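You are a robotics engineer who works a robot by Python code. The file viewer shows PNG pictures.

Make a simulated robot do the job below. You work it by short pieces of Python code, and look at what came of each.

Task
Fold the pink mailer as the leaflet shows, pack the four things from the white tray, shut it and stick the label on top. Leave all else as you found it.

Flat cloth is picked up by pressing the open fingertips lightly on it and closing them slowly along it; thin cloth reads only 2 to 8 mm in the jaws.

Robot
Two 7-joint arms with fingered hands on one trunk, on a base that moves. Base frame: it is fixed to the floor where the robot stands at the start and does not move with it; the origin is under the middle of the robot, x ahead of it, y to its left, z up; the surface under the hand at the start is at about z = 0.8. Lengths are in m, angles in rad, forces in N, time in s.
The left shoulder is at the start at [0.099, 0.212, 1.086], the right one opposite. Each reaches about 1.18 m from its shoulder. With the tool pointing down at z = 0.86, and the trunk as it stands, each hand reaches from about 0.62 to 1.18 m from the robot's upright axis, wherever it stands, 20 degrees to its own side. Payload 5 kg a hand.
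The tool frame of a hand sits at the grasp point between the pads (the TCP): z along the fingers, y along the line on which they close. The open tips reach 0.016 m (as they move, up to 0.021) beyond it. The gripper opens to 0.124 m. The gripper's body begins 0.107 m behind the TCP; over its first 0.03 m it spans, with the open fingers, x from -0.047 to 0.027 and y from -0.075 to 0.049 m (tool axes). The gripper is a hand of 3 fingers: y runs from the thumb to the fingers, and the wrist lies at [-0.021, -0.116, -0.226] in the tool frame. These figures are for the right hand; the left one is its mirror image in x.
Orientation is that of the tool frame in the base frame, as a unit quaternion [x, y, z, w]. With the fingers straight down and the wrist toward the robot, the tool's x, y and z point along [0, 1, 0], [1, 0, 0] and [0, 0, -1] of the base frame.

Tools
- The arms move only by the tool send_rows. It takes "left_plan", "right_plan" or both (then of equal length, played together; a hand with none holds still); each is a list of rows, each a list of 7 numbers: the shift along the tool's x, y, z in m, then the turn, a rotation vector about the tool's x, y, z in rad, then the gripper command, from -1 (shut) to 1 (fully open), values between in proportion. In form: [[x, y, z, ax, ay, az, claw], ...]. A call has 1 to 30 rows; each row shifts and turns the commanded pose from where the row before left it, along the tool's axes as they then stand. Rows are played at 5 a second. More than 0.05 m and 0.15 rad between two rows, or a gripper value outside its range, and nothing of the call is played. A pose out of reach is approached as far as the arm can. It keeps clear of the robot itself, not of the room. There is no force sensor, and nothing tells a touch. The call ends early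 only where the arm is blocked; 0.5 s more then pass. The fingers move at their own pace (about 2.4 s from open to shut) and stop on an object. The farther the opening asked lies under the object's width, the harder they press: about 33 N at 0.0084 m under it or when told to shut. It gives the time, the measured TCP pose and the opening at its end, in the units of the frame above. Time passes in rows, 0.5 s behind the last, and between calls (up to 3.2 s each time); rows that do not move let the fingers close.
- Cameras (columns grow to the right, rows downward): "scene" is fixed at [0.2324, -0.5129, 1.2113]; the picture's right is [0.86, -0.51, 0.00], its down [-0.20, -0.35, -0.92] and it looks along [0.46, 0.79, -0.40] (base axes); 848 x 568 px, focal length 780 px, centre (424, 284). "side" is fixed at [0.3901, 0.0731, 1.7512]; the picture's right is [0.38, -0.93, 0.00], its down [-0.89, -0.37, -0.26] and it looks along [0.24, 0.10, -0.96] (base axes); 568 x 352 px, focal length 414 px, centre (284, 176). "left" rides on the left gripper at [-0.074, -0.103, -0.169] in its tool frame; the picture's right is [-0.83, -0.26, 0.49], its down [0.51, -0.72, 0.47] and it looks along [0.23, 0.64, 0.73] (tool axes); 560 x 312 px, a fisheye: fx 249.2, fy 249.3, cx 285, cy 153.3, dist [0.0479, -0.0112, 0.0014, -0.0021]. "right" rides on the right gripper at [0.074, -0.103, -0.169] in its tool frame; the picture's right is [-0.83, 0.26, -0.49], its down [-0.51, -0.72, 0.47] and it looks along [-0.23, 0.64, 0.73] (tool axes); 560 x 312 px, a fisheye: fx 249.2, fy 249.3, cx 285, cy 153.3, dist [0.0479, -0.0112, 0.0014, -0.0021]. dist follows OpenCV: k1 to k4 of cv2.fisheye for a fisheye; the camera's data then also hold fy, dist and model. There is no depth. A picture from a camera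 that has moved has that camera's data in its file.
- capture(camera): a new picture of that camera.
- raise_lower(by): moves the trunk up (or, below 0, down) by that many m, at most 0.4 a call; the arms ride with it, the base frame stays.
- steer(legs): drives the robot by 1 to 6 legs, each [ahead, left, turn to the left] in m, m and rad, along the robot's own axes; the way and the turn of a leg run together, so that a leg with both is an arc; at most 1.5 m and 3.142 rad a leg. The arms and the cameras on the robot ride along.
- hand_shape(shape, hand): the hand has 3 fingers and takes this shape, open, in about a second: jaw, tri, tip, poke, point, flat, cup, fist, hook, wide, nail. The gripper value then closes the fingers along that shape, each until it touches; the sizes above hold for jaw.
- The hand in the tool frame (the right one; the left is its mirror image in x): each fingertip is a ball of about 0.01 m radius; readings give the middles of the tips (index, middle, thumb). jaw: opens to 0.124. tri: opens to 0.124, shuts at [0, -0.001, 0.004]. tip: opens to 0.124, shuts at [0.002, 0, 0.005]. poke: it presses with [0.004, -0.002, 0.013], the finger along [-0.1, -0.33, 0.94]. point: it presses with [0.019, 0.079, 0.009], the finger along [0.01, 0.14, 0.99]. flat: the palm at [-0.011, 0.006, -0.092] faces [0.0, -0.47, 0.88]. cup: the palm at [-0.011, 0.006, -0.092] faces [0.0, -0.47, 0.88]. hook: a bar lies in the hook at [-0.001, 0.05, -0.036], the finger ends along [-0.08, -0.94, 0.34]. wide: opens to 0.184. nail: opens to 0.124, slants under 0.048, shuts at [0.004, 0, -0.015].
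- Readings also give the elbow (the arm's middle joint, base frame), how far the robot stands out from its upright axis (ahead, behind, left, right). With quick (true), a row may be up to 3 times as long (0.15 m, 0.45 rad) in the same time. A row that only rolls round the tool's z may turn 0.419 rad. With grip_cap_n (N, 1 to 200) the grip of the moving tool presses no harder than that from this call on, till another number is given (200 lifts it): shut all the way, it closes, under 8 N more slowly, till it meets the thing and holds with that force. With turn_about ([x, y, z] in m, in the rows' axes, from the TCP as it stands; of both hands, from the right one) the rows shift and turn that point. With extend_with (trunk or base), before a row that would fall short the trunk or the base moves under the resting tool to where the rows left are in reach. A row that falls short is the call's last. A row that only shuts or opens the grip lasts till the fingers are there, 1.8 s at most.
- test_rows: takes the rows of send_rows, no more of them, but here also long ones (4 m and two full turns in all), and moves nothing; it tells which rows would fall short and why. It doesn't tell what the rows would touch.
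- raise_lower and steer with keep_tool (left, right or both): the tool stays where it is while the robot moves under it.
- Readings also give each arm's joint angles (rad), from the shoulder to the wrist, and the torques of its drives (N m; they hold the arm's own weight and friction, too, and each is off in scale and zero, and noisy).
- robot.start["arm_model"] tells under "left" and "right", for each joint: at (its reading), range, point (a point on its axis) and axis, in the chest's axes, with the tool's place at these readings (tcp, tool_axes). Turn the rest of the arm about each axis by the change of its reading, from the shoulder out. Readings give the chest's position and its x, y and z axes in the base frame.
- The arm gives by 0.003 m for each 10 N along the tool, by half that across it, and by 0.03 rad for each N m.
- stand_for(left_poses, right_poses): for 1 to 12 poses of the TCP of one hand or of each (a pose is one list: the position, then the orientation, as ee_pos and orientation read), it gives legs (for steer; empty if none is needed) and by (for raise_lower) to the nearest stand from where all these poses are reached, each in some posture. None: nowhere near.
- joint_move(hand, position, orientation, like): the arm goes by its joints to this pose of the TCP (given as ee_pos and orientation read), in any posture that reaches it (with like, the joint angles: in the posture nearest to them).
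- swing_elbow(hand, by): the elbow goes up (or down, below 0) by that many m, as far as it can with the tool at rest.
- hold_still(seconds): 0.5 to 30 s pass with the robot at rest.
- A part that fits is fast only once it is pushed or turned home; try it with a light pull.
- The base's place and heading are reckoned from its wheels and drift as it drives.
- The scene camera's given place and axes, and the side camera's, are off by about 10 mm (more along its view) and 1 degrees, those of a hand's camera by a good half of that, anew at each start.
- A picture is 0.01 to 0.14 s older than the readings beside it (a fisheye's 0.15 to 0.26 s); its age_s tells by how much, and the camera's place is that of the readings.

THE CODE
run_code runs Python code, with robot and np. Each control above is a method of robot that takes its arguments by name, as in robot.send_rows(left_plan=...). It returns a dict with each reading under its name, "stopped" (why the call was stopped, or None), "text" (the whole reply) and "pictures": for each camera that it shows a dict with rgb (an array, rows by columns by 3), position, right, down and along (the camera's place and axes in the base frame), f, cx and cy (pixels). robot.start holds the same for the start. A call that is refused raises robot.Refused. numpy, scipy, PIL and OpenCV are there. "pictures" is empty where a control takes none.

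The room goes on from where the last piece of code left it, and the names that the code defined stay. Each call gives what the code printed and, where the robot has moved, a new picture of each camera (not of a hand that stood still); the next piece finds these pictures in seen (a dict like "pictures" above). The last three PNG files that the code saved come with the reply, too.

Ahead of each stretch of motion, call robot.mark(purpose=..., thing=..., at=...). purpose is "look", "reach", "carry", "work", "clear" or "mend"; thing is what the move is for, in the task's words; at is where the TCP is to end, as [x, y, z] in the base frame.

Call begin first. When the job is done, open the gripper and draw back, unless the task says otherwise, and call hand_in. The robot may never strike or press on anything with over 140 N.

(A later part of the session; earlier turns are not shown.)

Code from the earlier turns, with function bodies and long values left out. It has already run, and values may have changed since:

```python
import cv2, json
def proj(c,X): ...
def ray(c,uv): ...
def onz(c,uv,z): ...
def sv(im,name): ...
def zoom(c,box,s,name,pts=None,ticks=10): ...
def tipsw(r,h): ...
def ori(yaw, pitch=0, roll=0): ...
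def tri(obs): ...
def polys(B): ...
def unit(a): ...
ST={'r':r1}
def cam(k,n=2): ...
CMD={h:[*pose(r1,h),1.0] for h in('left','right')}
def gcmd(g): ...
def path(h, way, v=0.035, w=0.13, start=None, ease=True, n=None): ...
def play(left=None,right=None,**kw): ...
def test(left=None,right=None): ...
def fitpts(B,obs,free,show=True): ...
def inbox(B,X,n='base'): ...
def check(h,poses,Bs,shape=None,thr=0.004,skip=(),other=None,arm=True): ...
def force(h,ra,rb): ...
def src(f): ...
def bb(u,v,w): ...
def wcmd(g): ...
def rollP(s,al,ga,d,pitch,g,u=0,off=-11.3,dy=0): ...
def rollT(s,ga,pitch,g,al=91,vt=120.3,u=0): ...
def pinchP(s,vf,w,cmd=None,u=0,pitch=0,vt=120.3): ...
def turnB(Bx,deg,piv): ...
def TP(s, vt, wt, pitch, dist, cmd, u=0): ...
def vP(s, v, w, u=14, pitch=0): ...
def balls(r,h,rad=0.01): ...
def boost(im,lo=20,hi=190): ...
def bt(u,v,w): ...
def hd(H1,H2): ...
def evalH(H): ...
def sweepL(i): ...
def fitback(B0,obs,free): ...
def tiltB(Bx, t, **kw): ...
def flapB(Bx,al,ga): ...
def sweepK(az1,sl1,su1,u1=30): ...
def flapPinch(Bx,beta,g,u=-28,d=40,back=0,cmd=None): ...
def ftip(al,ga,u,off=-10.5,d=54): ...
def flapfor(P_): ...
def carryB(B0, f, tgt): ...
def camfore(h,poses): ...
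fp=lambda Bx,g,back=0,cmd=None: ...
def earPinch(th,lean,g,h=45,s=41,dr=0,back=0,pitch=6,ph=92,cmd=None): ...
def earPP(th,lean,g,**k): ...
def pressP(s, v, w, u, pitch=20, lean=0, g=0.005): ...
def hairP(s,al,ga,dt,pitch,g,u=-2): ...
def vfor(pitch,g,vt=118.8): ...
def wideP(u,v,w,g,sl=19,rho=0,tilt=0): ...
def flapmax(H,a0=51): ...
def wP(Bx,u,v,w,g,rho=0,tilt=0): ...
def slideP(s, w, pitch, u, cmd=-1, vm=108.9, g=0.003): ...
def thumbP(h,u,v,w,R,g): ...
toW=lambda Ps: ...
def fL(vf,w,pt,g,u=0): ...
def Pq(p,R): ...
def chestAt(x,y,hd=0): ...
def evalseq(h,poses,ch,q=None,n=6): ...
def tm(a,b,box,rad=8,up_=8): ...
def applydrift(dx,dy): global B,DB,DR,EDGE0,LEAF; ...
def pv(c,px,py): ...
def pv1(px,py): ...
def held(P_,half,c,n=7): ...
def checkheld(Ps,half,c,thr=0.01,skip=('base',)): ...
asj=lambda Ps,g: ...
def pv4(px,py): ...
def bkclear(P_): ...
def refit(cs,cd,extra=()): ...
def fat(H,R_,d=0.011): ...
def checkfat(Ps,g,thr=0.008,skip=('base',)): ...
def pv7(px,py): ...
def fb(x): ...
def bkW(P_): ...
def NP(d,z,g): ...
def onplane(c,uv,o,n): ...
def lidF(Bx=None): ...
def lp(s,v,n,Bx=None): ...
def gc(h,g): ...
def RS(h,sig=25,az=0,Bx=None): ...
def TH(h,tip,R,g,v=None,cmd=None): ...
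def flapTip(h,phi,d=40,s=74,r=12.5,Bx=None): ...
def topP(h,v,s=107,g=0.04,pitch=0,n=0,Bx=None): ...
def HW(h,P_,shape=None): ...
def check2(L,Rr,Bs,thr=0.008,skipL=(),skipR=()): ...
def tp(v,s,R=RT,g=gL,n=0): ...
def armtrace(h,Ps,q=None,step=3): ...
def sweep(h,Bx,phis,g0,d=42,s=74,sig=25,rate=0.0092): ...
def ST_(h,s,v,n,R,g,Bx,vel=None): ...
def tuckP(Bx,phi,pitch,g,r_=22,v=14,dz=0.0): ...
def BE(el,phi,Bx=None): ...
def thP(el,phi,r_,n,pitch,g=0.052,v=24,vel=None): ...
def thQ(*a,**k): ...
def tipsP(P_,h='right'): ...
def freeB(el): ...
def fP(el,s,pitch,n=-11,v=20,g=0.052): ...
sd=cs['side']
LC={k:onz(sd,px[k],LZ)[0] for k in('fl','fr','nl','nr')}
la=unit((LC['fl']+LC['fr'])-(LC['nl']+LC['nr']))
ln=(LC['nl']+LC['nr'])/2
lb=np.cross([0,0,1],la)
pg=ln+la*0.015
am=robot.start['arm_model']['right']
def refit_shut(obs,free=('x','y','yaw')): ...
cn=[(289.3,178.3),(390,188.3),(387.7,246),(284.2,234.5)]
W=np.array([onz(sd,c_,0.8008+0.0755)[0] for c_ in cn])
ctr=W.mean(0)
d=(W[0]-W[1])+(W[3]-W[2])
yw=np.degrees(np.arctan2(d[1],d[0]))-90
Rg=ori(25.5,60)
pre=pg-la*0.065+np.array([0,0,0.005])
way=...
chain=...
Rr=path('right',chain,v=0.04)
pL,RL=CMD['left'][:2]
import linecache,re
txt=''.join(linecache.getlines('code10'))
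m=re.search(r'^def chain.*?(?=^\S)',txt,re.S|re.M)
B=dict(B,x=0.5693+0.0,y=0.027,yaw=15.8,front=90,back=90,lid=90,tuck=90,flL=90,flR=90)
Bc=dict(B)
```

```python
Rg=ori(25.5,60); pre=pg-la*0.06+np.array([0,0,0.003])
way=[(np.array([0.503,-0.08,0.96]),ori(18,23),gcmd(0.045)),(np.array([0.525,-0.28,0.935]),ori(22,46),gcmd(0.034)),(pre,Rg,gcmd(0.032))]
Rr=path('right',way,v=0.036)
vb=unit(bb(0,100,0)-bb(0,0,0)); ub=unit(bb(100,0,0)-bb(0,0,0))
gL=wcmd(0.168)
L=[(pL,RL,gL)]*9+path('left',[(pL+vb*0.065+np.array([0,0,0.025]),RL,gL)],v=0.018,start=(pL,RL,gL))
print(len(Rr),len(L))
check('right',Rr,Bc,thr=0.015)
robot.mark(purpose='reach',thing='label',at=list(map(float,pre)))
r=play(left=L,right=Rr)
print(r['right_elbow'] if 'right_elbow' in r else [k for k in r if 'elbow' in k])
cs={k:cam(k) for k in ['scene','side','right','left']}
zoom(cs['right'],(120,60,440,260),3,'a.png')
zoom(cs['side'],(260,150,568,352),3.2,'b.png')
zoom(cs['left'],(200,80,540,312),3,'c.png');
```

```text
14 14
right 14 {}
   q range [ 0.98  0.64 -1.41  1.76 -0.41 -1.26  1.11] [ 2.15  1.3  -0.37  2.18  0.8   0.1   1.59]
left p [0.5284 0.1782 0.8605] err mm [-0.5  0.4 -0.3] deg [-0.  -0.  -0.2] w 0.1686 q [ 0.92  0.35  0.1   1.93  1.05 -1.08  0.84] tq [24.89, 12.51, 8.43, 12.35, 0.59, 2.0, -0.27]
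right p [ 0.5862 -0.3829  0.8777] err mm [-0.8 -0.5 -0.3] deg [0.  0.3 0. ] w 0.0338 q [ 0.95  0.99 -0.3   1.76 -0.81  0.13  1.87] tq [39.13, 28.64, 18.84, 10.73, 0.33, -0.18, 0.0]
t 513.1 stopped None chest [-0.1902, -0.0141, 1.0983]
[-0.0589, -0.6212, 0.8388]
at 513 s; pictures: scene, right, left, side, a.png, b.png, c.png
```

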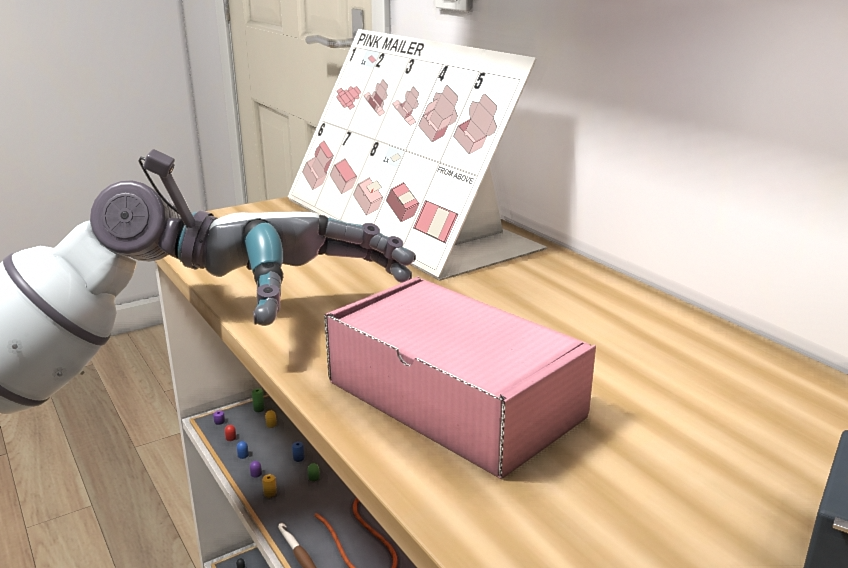

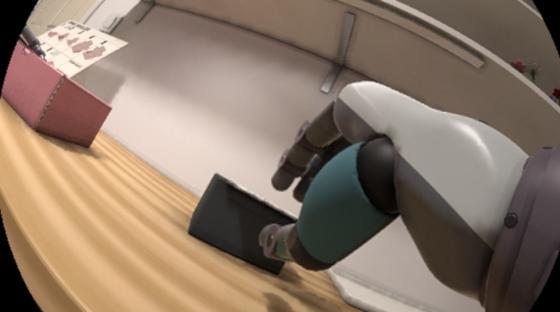

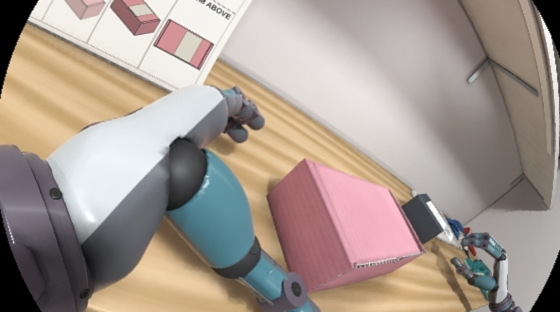

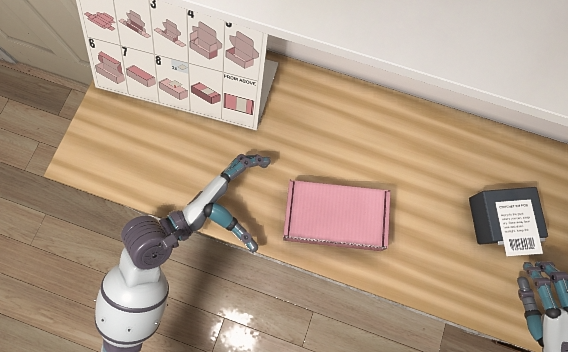

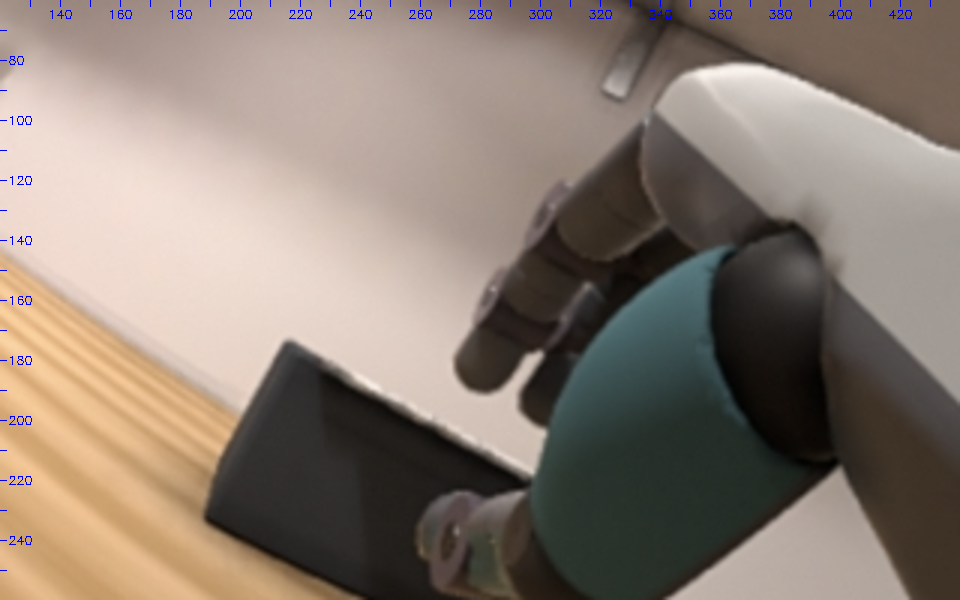

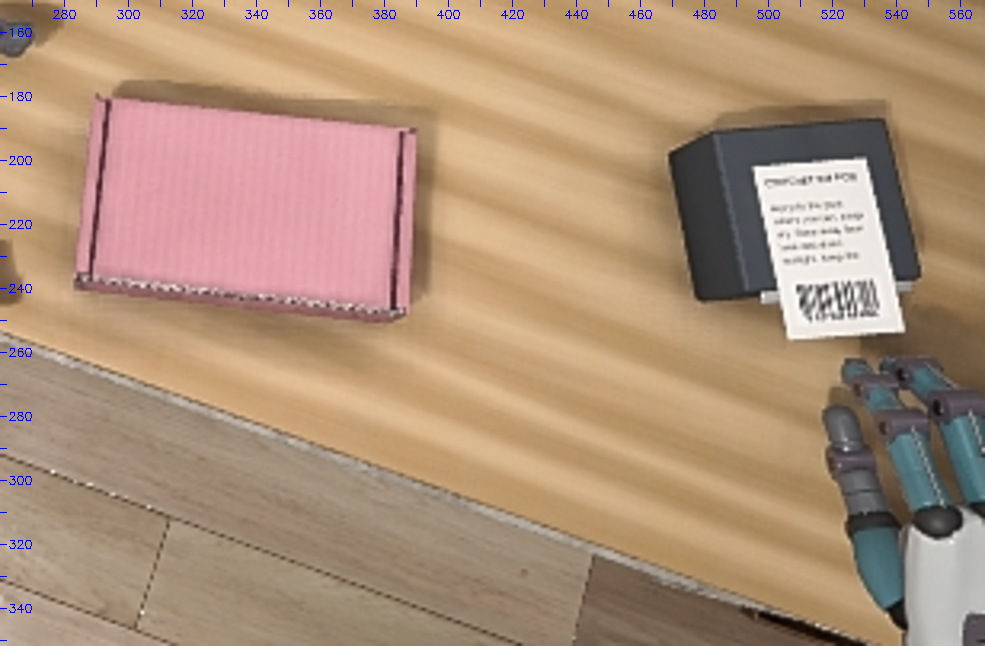

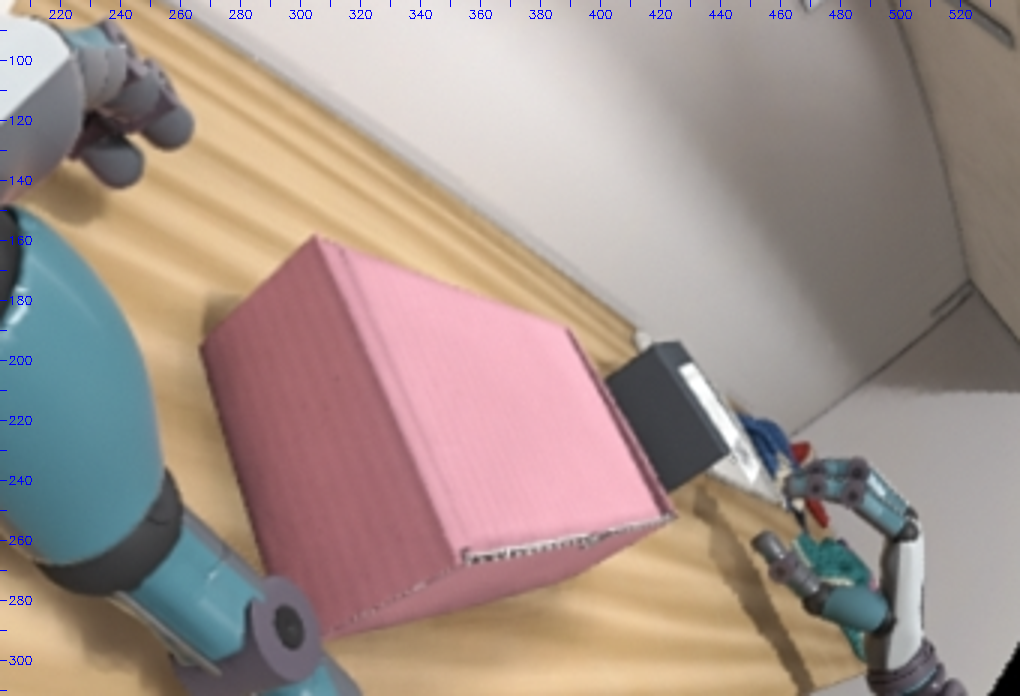

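```python
sc=cam('scene',6); sd=cam('side',6); lc=cam('left',6); rc=cam('right',6)
zoom(sc,(315,265,610,485),3.6,'a.png')
im=np.concatenate([zoom(sc,(380,165,470,250),6,None),zoom(lc,(140,5,230,90),6,None)],1)
im2=np.concatenate([zoom(sd,(185,72,275,122),6,None),zoom(lc,(95,0,185,50),6,None)],1)
sv(np.concatenate([im,im2],0),'b.png')
zoom(sd,(275,170,400,260),8,'c.png');
```

```text
at 513 s; pictures: a.png, b.png, c.png
```

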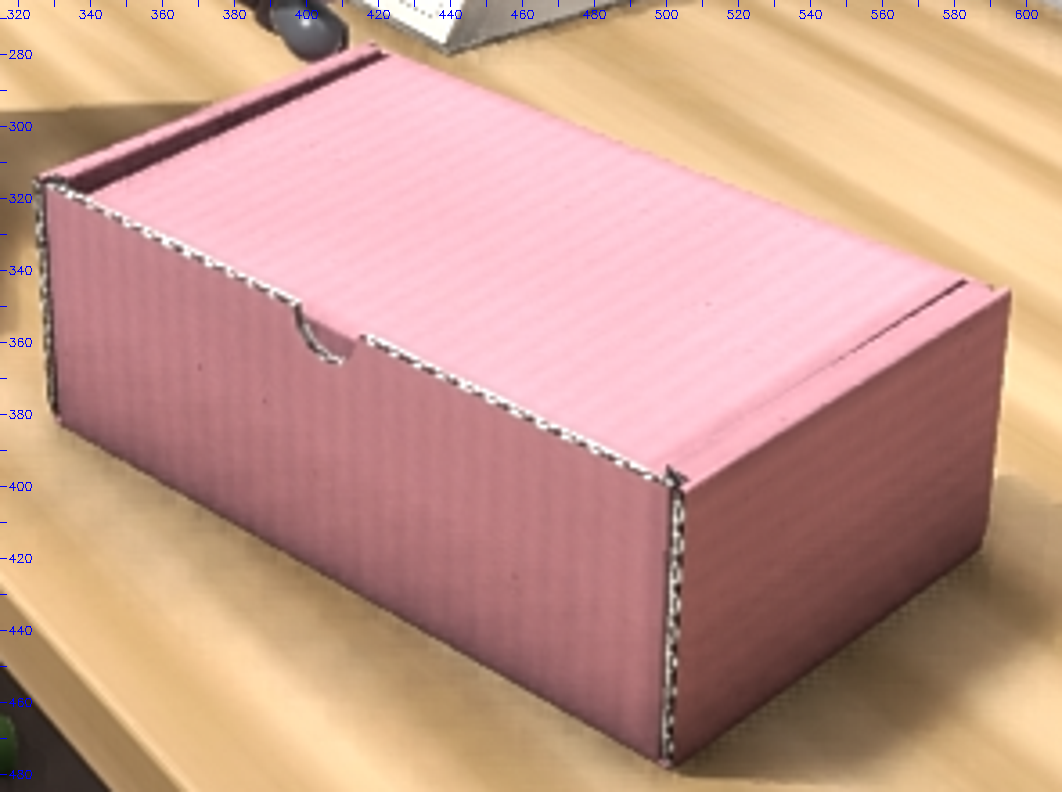

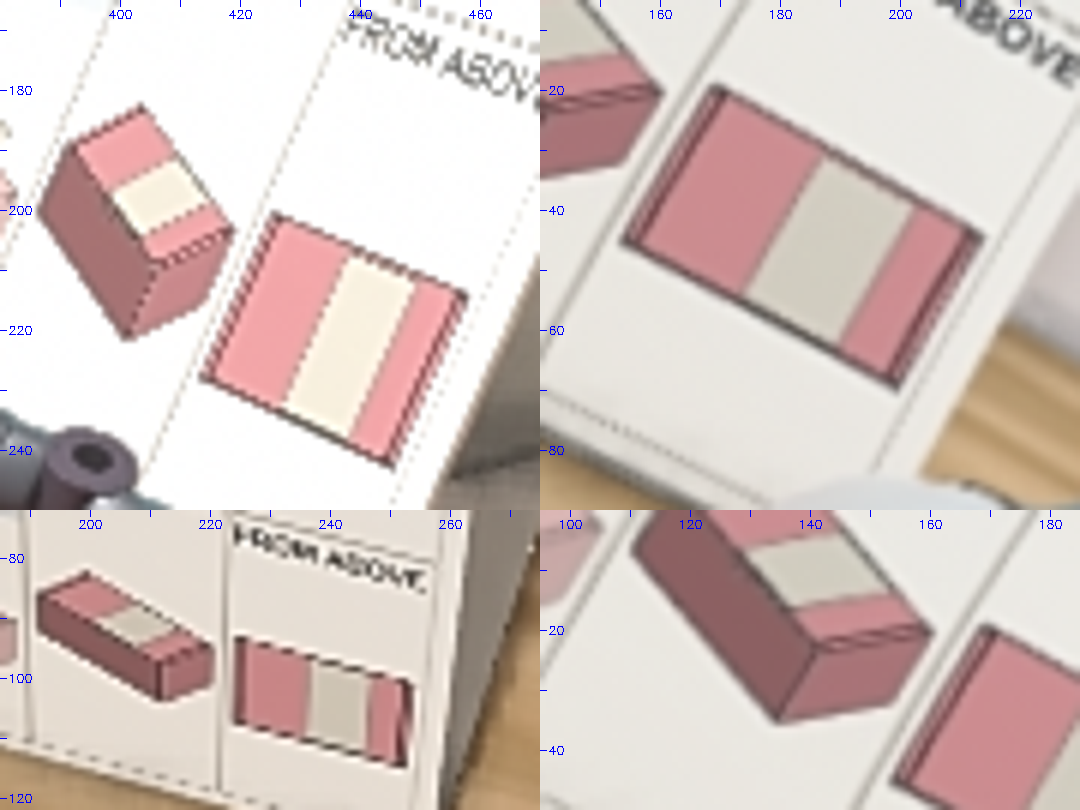

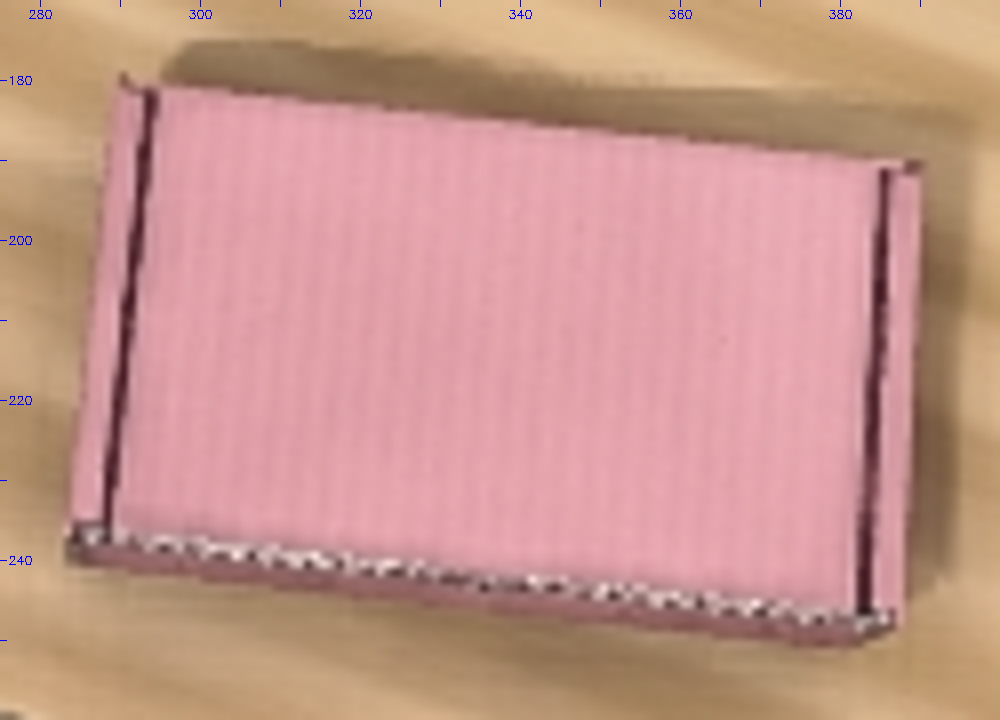

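```python
def nrm(c,pts):
    d=ray(c,np.array(pts,float)); m_=unit(d.mean(0)); a_=unit(np.cross(m_,[0,0,1])); b_=np.cross(m_,a_); return np.c_[d@a_/(d@m_),d@b_/(d@m_)].astype(np.float32)*1000
for c,o,l in [(lc,[(169,18.7),(214,44.3),(199.5,70),(153,45.3)],[(187.3,30.5),(202.3,39.3),(189.5,62.7),(174,53.7)]),(sc,[(425.5,200),(458,214),(445.7,243),(413,228)],[(438,207),(449.3,212),(438.3,238),(427,232)])]:
    N_=nrm(c,o+l); Hm=cv2.getPerspectiveTransform(N_[:4],np.float32([[64,112],[64,-112],[-64,-112],[-64,112]]))
    Q_=cv2.perspectiveTransform(N_[None,4:],Hm)[0]; print(np.round(Q_,1).tolist(),np.round(Q_.mean(0),1))
# box corners (outer, top)
C3={}
for k,a_,b_ in [('BL',(418.5,277),(290.2,179.2)),('BR',(596,345.5),(390.2,190)),('FR',(504.5,401),(387,248.3)),('FL',(325,315),(283.5,236.8))]:
    X,e=tri([(sc,a_),(sd,b_)]); C3[k]=X; print(k,np.round(inbox(B,X),1),e)
for k,a_,b_ in [('lidBL',(423,280),(294.8,181)),('lidBR',(581,342.5),(385,190.8)),('lidFL',(340,319),(289.2,235.3)),('lidFR',(500,395),(382,245.5))]:
    X,e=tri([(sc,a_),(sd,b_)]); C3[k]=X; print(k,np.round(inbox(B,X),1),e)
# label end as seen by the right camera
zoom(rc,(205,165,305,235),10,'a.png',pts=proj(rc,np.array([LC[k] for k in LC])))
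print(tipsw(ST['r'],'right'), inbox(B,tipsw(ST['r'],'left')))
zoom(sd,(490,230,568,300),10,'b.png',pts=proj(sd,tipsw(ST['r'],'right')));
```

```text
[[58.0, 18.5], [57.099998474121094, -56.70000076293945], [-57.0, -59.0], [-54.400001525878906, 17.299999237060547]] [  0.9 -20. ]
[[57.79999923706055, 20.299999237060547], [57.29999923706055, -57.5], [-58.099998474121094, -58.5], [-55.0, 20.700000762939453]] [  0.5 -18.7]
BL [ 59.7 107.6  73.8] [0.1, 0.0]
BR [  58.9 -109.8   74. ] [0.5, 0.2]
FR [ -66.4 -108.3   73.8] [0.7, 0.2]
FL [-65.8 108.6  73.3] [0.1, 0.0]
lidBL [56.4 97.4 74.6] [0.3, 0.2]
lidBR [ 55.1 -97.9  74.3] [0.6, 0.3]
lidFL [-59.9  96.2  71. ] [1.7, 0.8]
lidFR [-61.  -98.6  72.3] [1.6, 0.6]
[[ 0.598  -0.3675  0.8976]
 [ 0.6084 -0.3905  0.8973]
 [ 0.5764 -0.3876  0.8527]] [[ 95.888  162.6324  71.7548]
 [ 94.7519 169.0398  49.2027]
 [-92.5895 169.8323  63.6958]]
at 513 s; pictures: a.png, b.png
```

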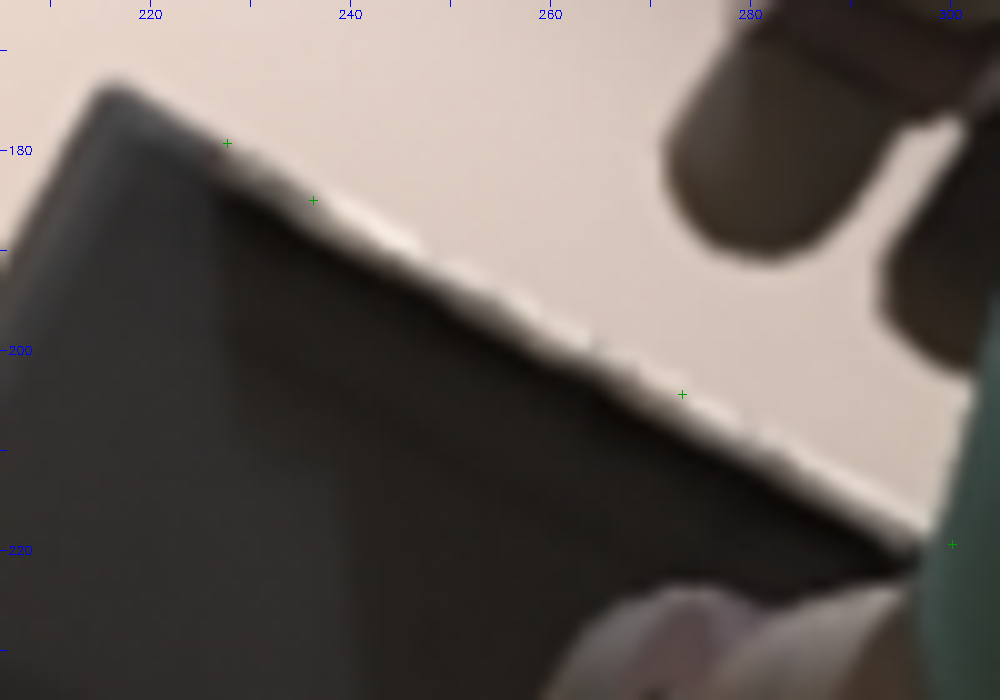

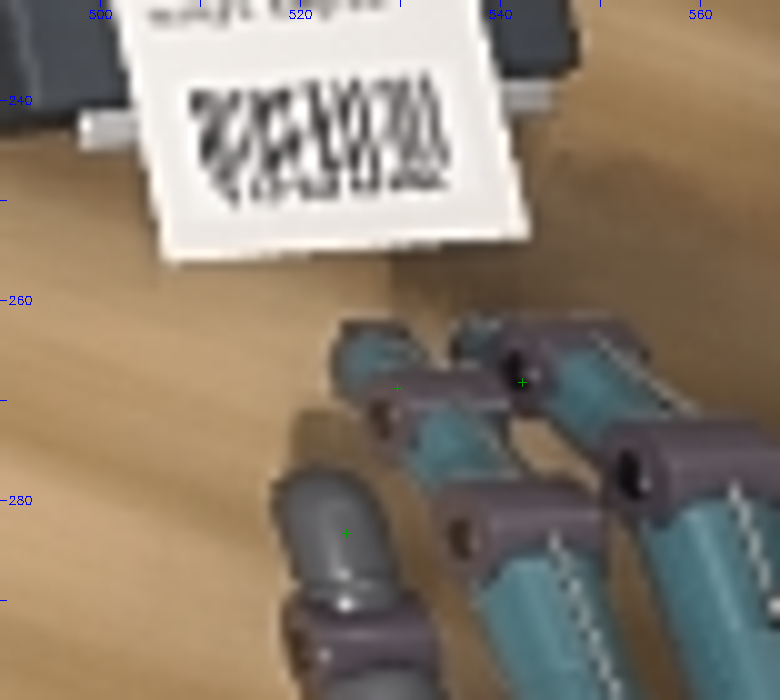

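```python
sh=(C3['BL']+C3['BR']+C3['FL']+C3['FR'])/4; d=(C3['BL']-C3['BR'])+(C3['FL']-C3['FR']); 
B=dict(B,x=float(sh[0]),y=float(sh[1]),yaw=float(np.degrees(np.arctan2(d[1],d[0]))-90)); Bc=dict(B); print({k:B[k] for k in('x','y','yaw')})
pg=ln+la*0.0085+lb*(-0.0025)+np.array([0,0,0.0035])
g0=gcmd(0.032)
Rr=path('right',[(pg-la*0.02,Rg,g0),(pg,Rg,gcmd(0.022))],v=0.016)
r0=ST['r']
robot.mark(purpose='reach',thing='label',at=list(map(float,pg)))
r=play(right=Rr+[(pg,Rg,-1)]*2,grip_cap_n=15)
print(force('right',r0,r),tipsw(r,'right'), np.round(r['right_fingertips'],4))
cs={k:cam(k) for k in ['side','right','left']}
zoom(cs['right'],(205,140,345,260),7,'a.png')
zoom(cs['side'],(470,180,568,300),8,'b.png')
zoom(cs['left'],(400,180,510,300),8,'c.png');
```

```text
{'x': 0.5661665110772375, 'y': 0.025626551589868686, 'yaw': 15.60138433907278}
right p [ 0.6352 -0.3617  0.8816] err mm [-1.2 -0.1  3.1] deg [ 0.2 -0.1 -0.3] w 0.0003 q [ 1.12  0.94 -0.45  1.66 -0.82  0.12  1.86] tq [36.74, 23.94, 15.32, 8.93, -0.08, 0.05, -0.12]
t 516.1 stopped None chest [-0.1906, -0.0139, 1.0983]
[-10.   -5.2   5.3] [[ 0.6407 -0.3507  0.8867]
 [ 0.6489 -0.3718  0.888 ]
 [ 0.6334 -0.3632  0.872 ]] [[ 0.0076  0.0092  0.0059]
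 [-0.015   0.0096  0.0038]
 [-0.0006 -0.0095  0.0028]]
at 516 s; pictures: scene, right, side, a.png, b.png, c.png
```

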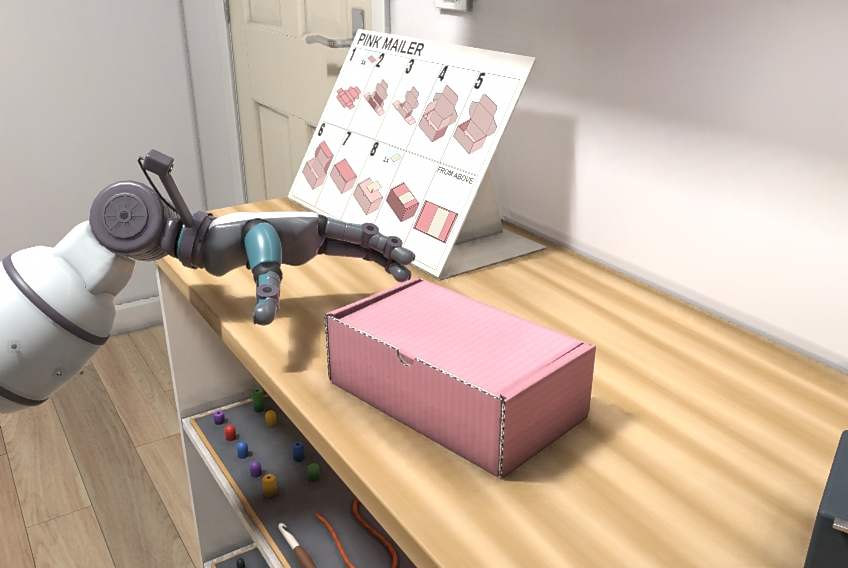

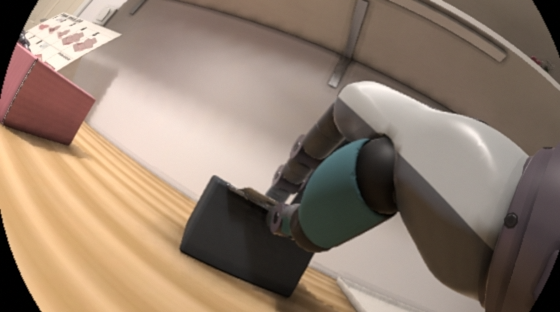

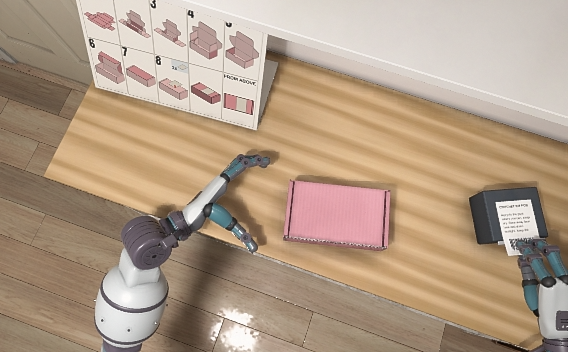

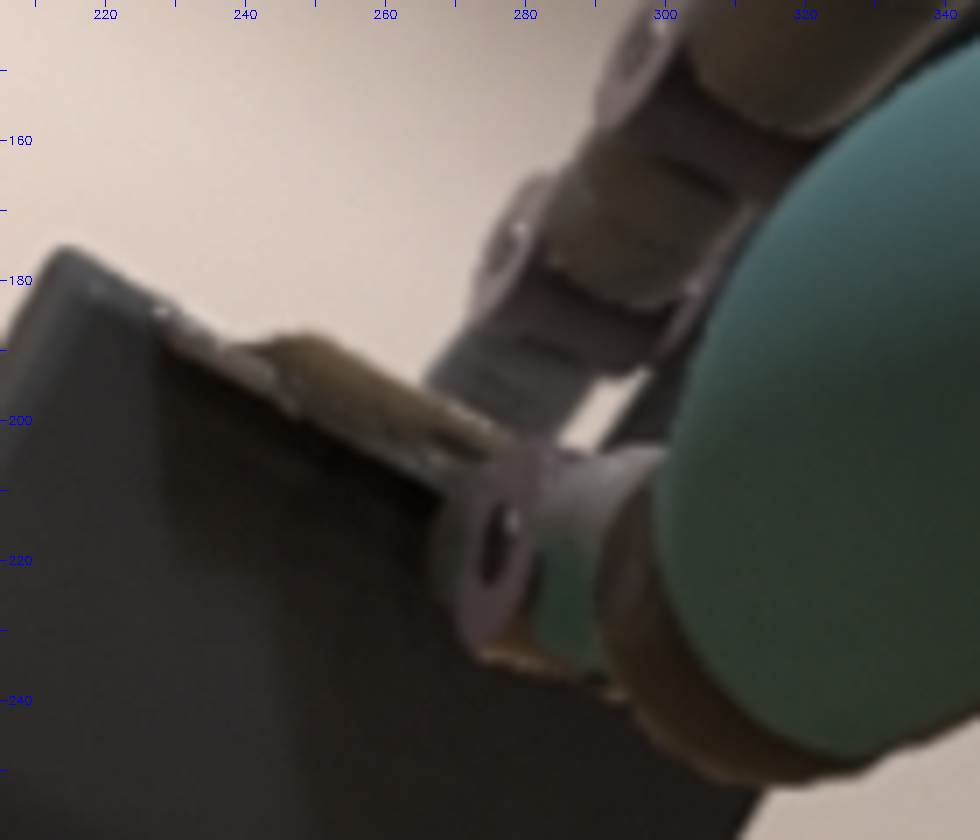

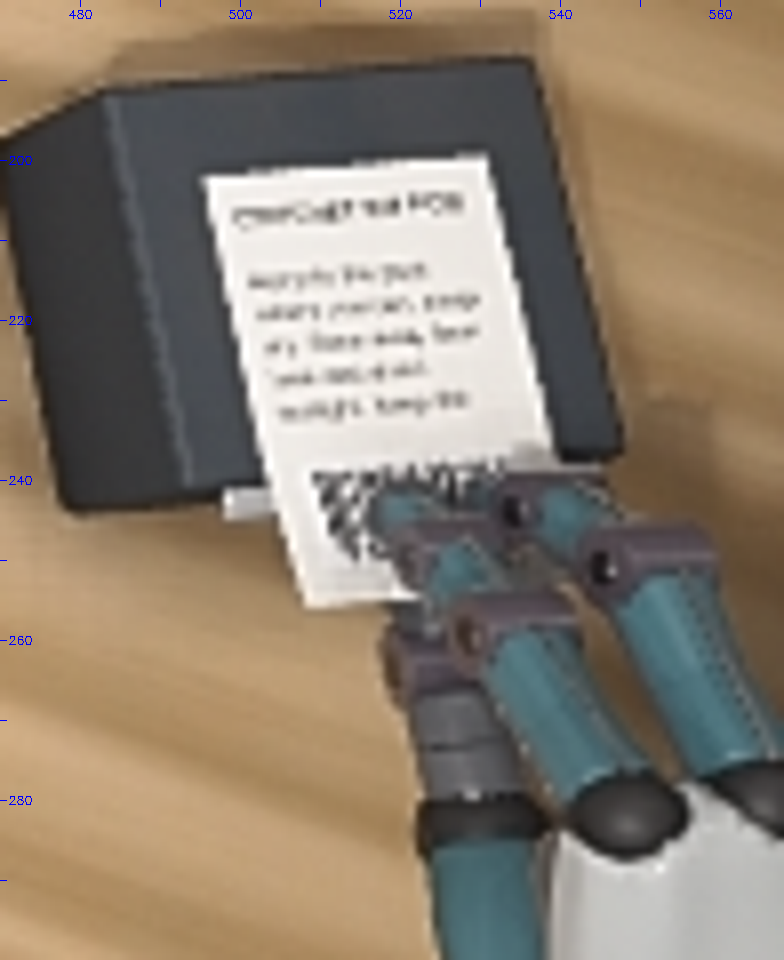

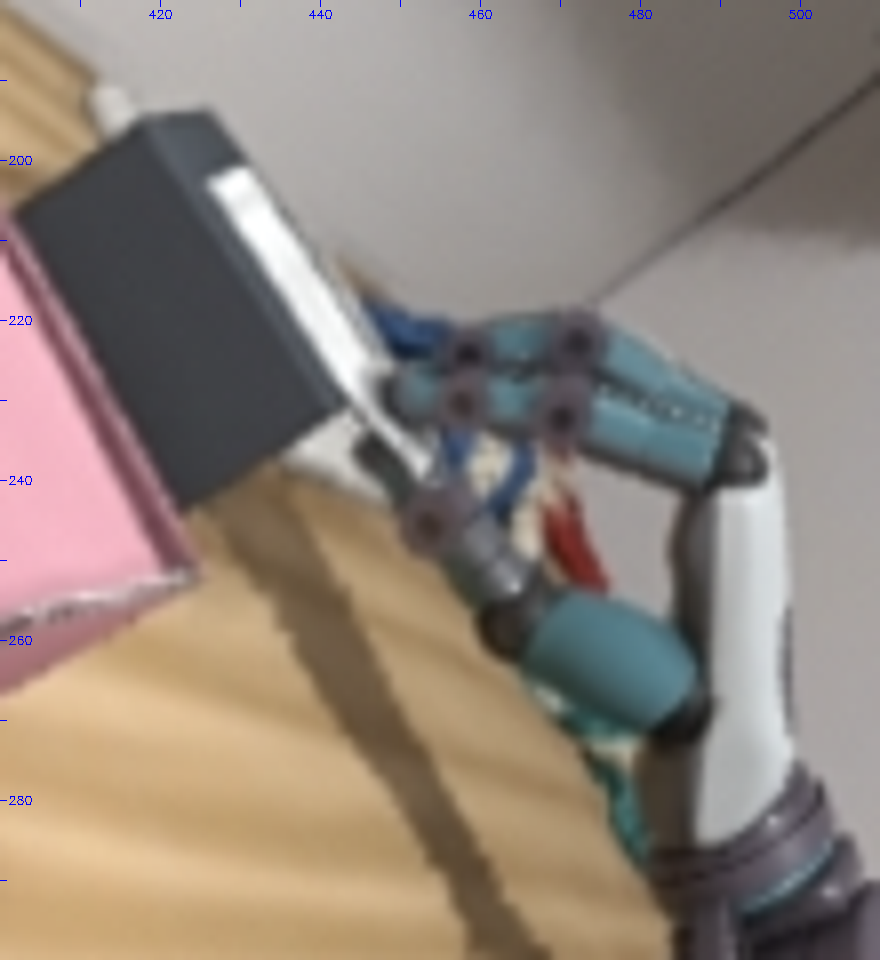

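```python
r1=ST['r']
way=[(pg+la*0.001+np.array([0,0,0.010]),Rg,-1),(pg+la*0.005+np.array([0,0,0.026]),Rg,-1)]
robot.mark(purpose='work',thing='label: peel it off the dispenser',at=list(map(float,way[-1][0])))
r=play(right=path('right',way,v=0.006))
print(force('right',r0,r),force('right',r1,r), np.round(r['right_fingertips'],4))
cs={k:cam(k) for k in ['side','right','left']}
zoom(cs['right'],(185,140,345,280),6,'a.png')
zoom(cs['side'],(470,180,568,300),8,'b.png')
zoom(cs['left'],(400,180,510,300),8,'c.png');
```

```text
right p [ 0.6405 -0.3591  0.9034] err mm [-0.4  0.4 -1.1] deg [-0.   0.2 -0.2] w 0.0008 q [ 1.2   0.99 -0.54  1.66 -0.8   0.08  1.91] tq [44.14, 25.38, 20.12, 8.56, 0.22, -0.63, 0.01]
t 517.6 stopped None chest [-0.1902, -0.0139, 1.0983]
[-10.   -3.6  -1.1] [ 0.2  1.5 -6.4] [[ 0.008   0.0072  0.0051]
 [-0.015   0.0078  0.0051]
 [-0.0008 -0.0078  0.0026]]
at 518 s; pictures: scene, right, side, a.png, b.png, c.png
```

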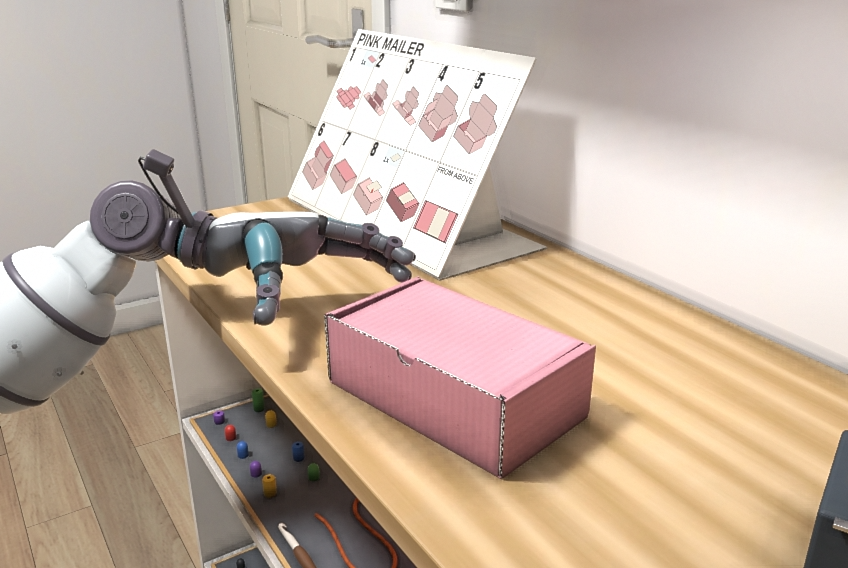

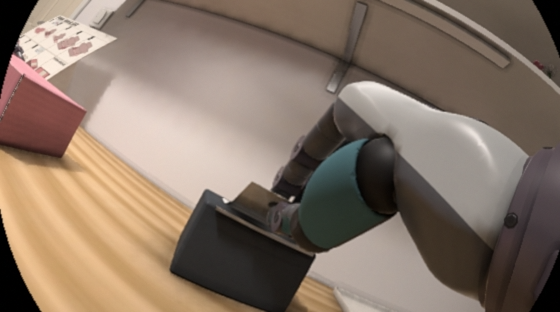

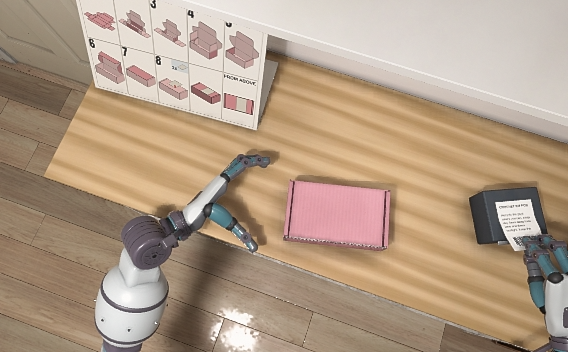

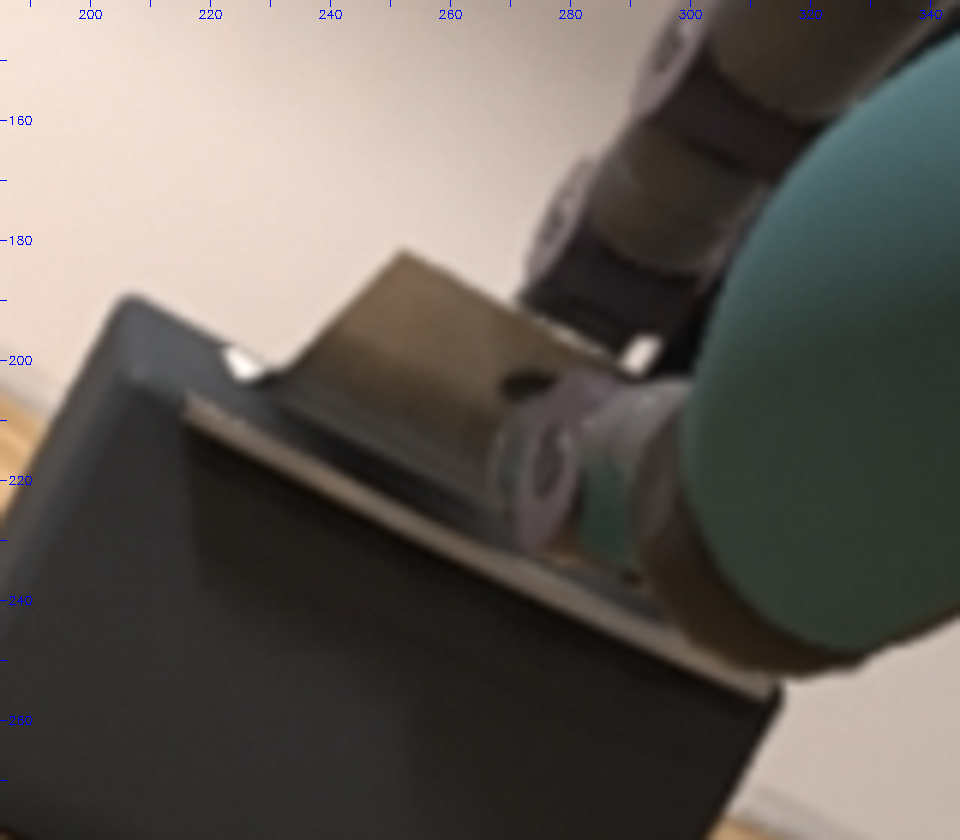

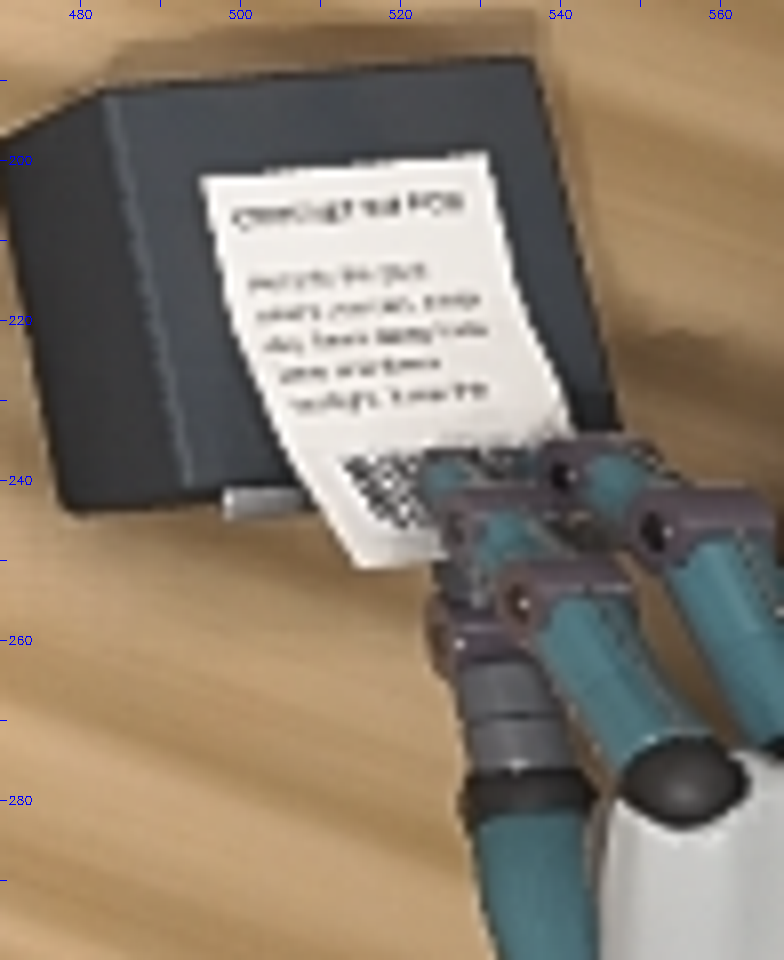

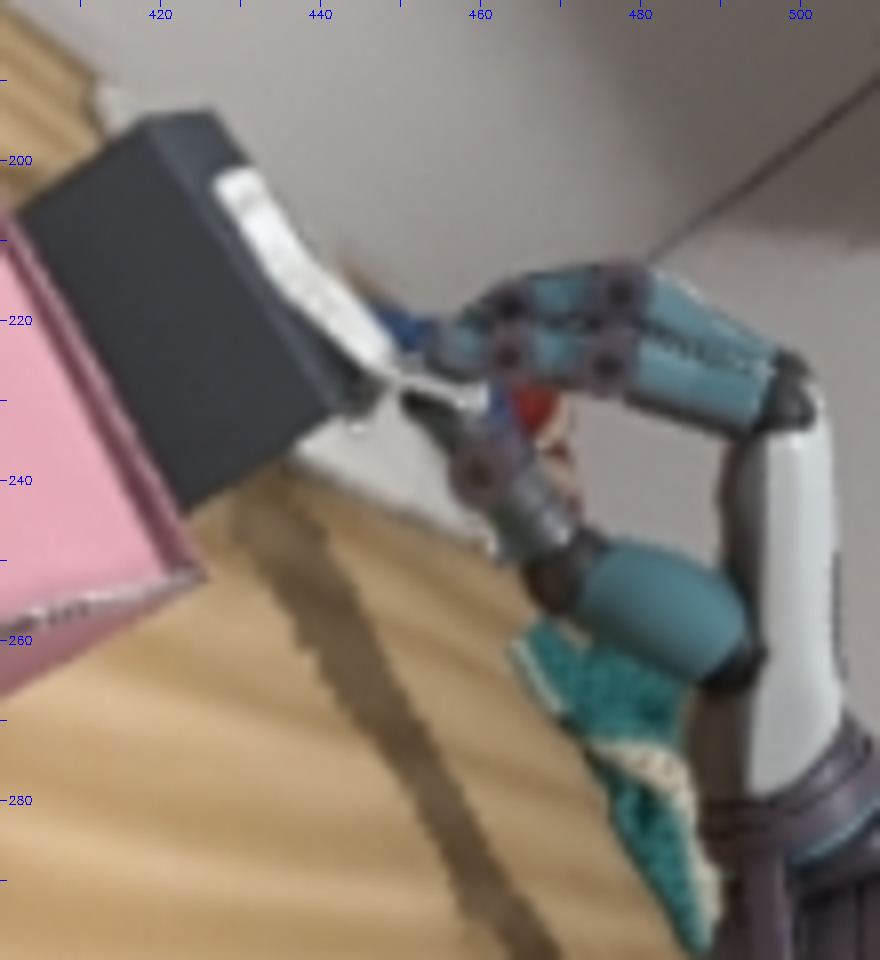

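```python
r1=ST['r']
way=[(pg+la*0.013+np.array([0,0,0.048]),Rg,-1),(pg+la*0.024+np.array([0,0,0.07]),Rg,-1),(pg+la*0.026+np.array([0,0,0.095]),Rg,-1)]
robot.mark(purpose='work',thing='label: peel it off the dispenser',at=list(map(float,way[-1][0])))
r=play(right=path('right',way,v=0.008))
print(force('right',r1,r), np.round(r['right_fingertips'],4))
cs={k:cam(k) for k in ['side','right','left']}
zoom(cs['right'],(165,140,345,312),5,'a.png')
zoom(cs['side'],(470,170,568,300),8,'b.png')
zoom(cs['left'],(400,160,520,290),8,'c.png');
```

```text
right p [ 0.6597 -0.3515  0.9728] err mm [-0.1 -1.1 -0.7] deg [ 0.   0.1 -0.1] w 0.0 q [ 1.49  1.08 -0.83  1.66 -0.72  0.    1.99] tq [47.98, 18.95, 20.75, 6.96, 0.19, -0.58, 0.2]
t 520.1 stopped None chest [-0.1903, -0.0141, 1.0983]
[-11.3  -6.7  -0.9] [[ 0.0078  0.0068  0.0044]
 [-0.015   0.0078  0.0051]
 [-0.0009 -0.0079  0.0034]]
at 520 s; pictures: scene, right, side, a.png, b.png, c.png
```

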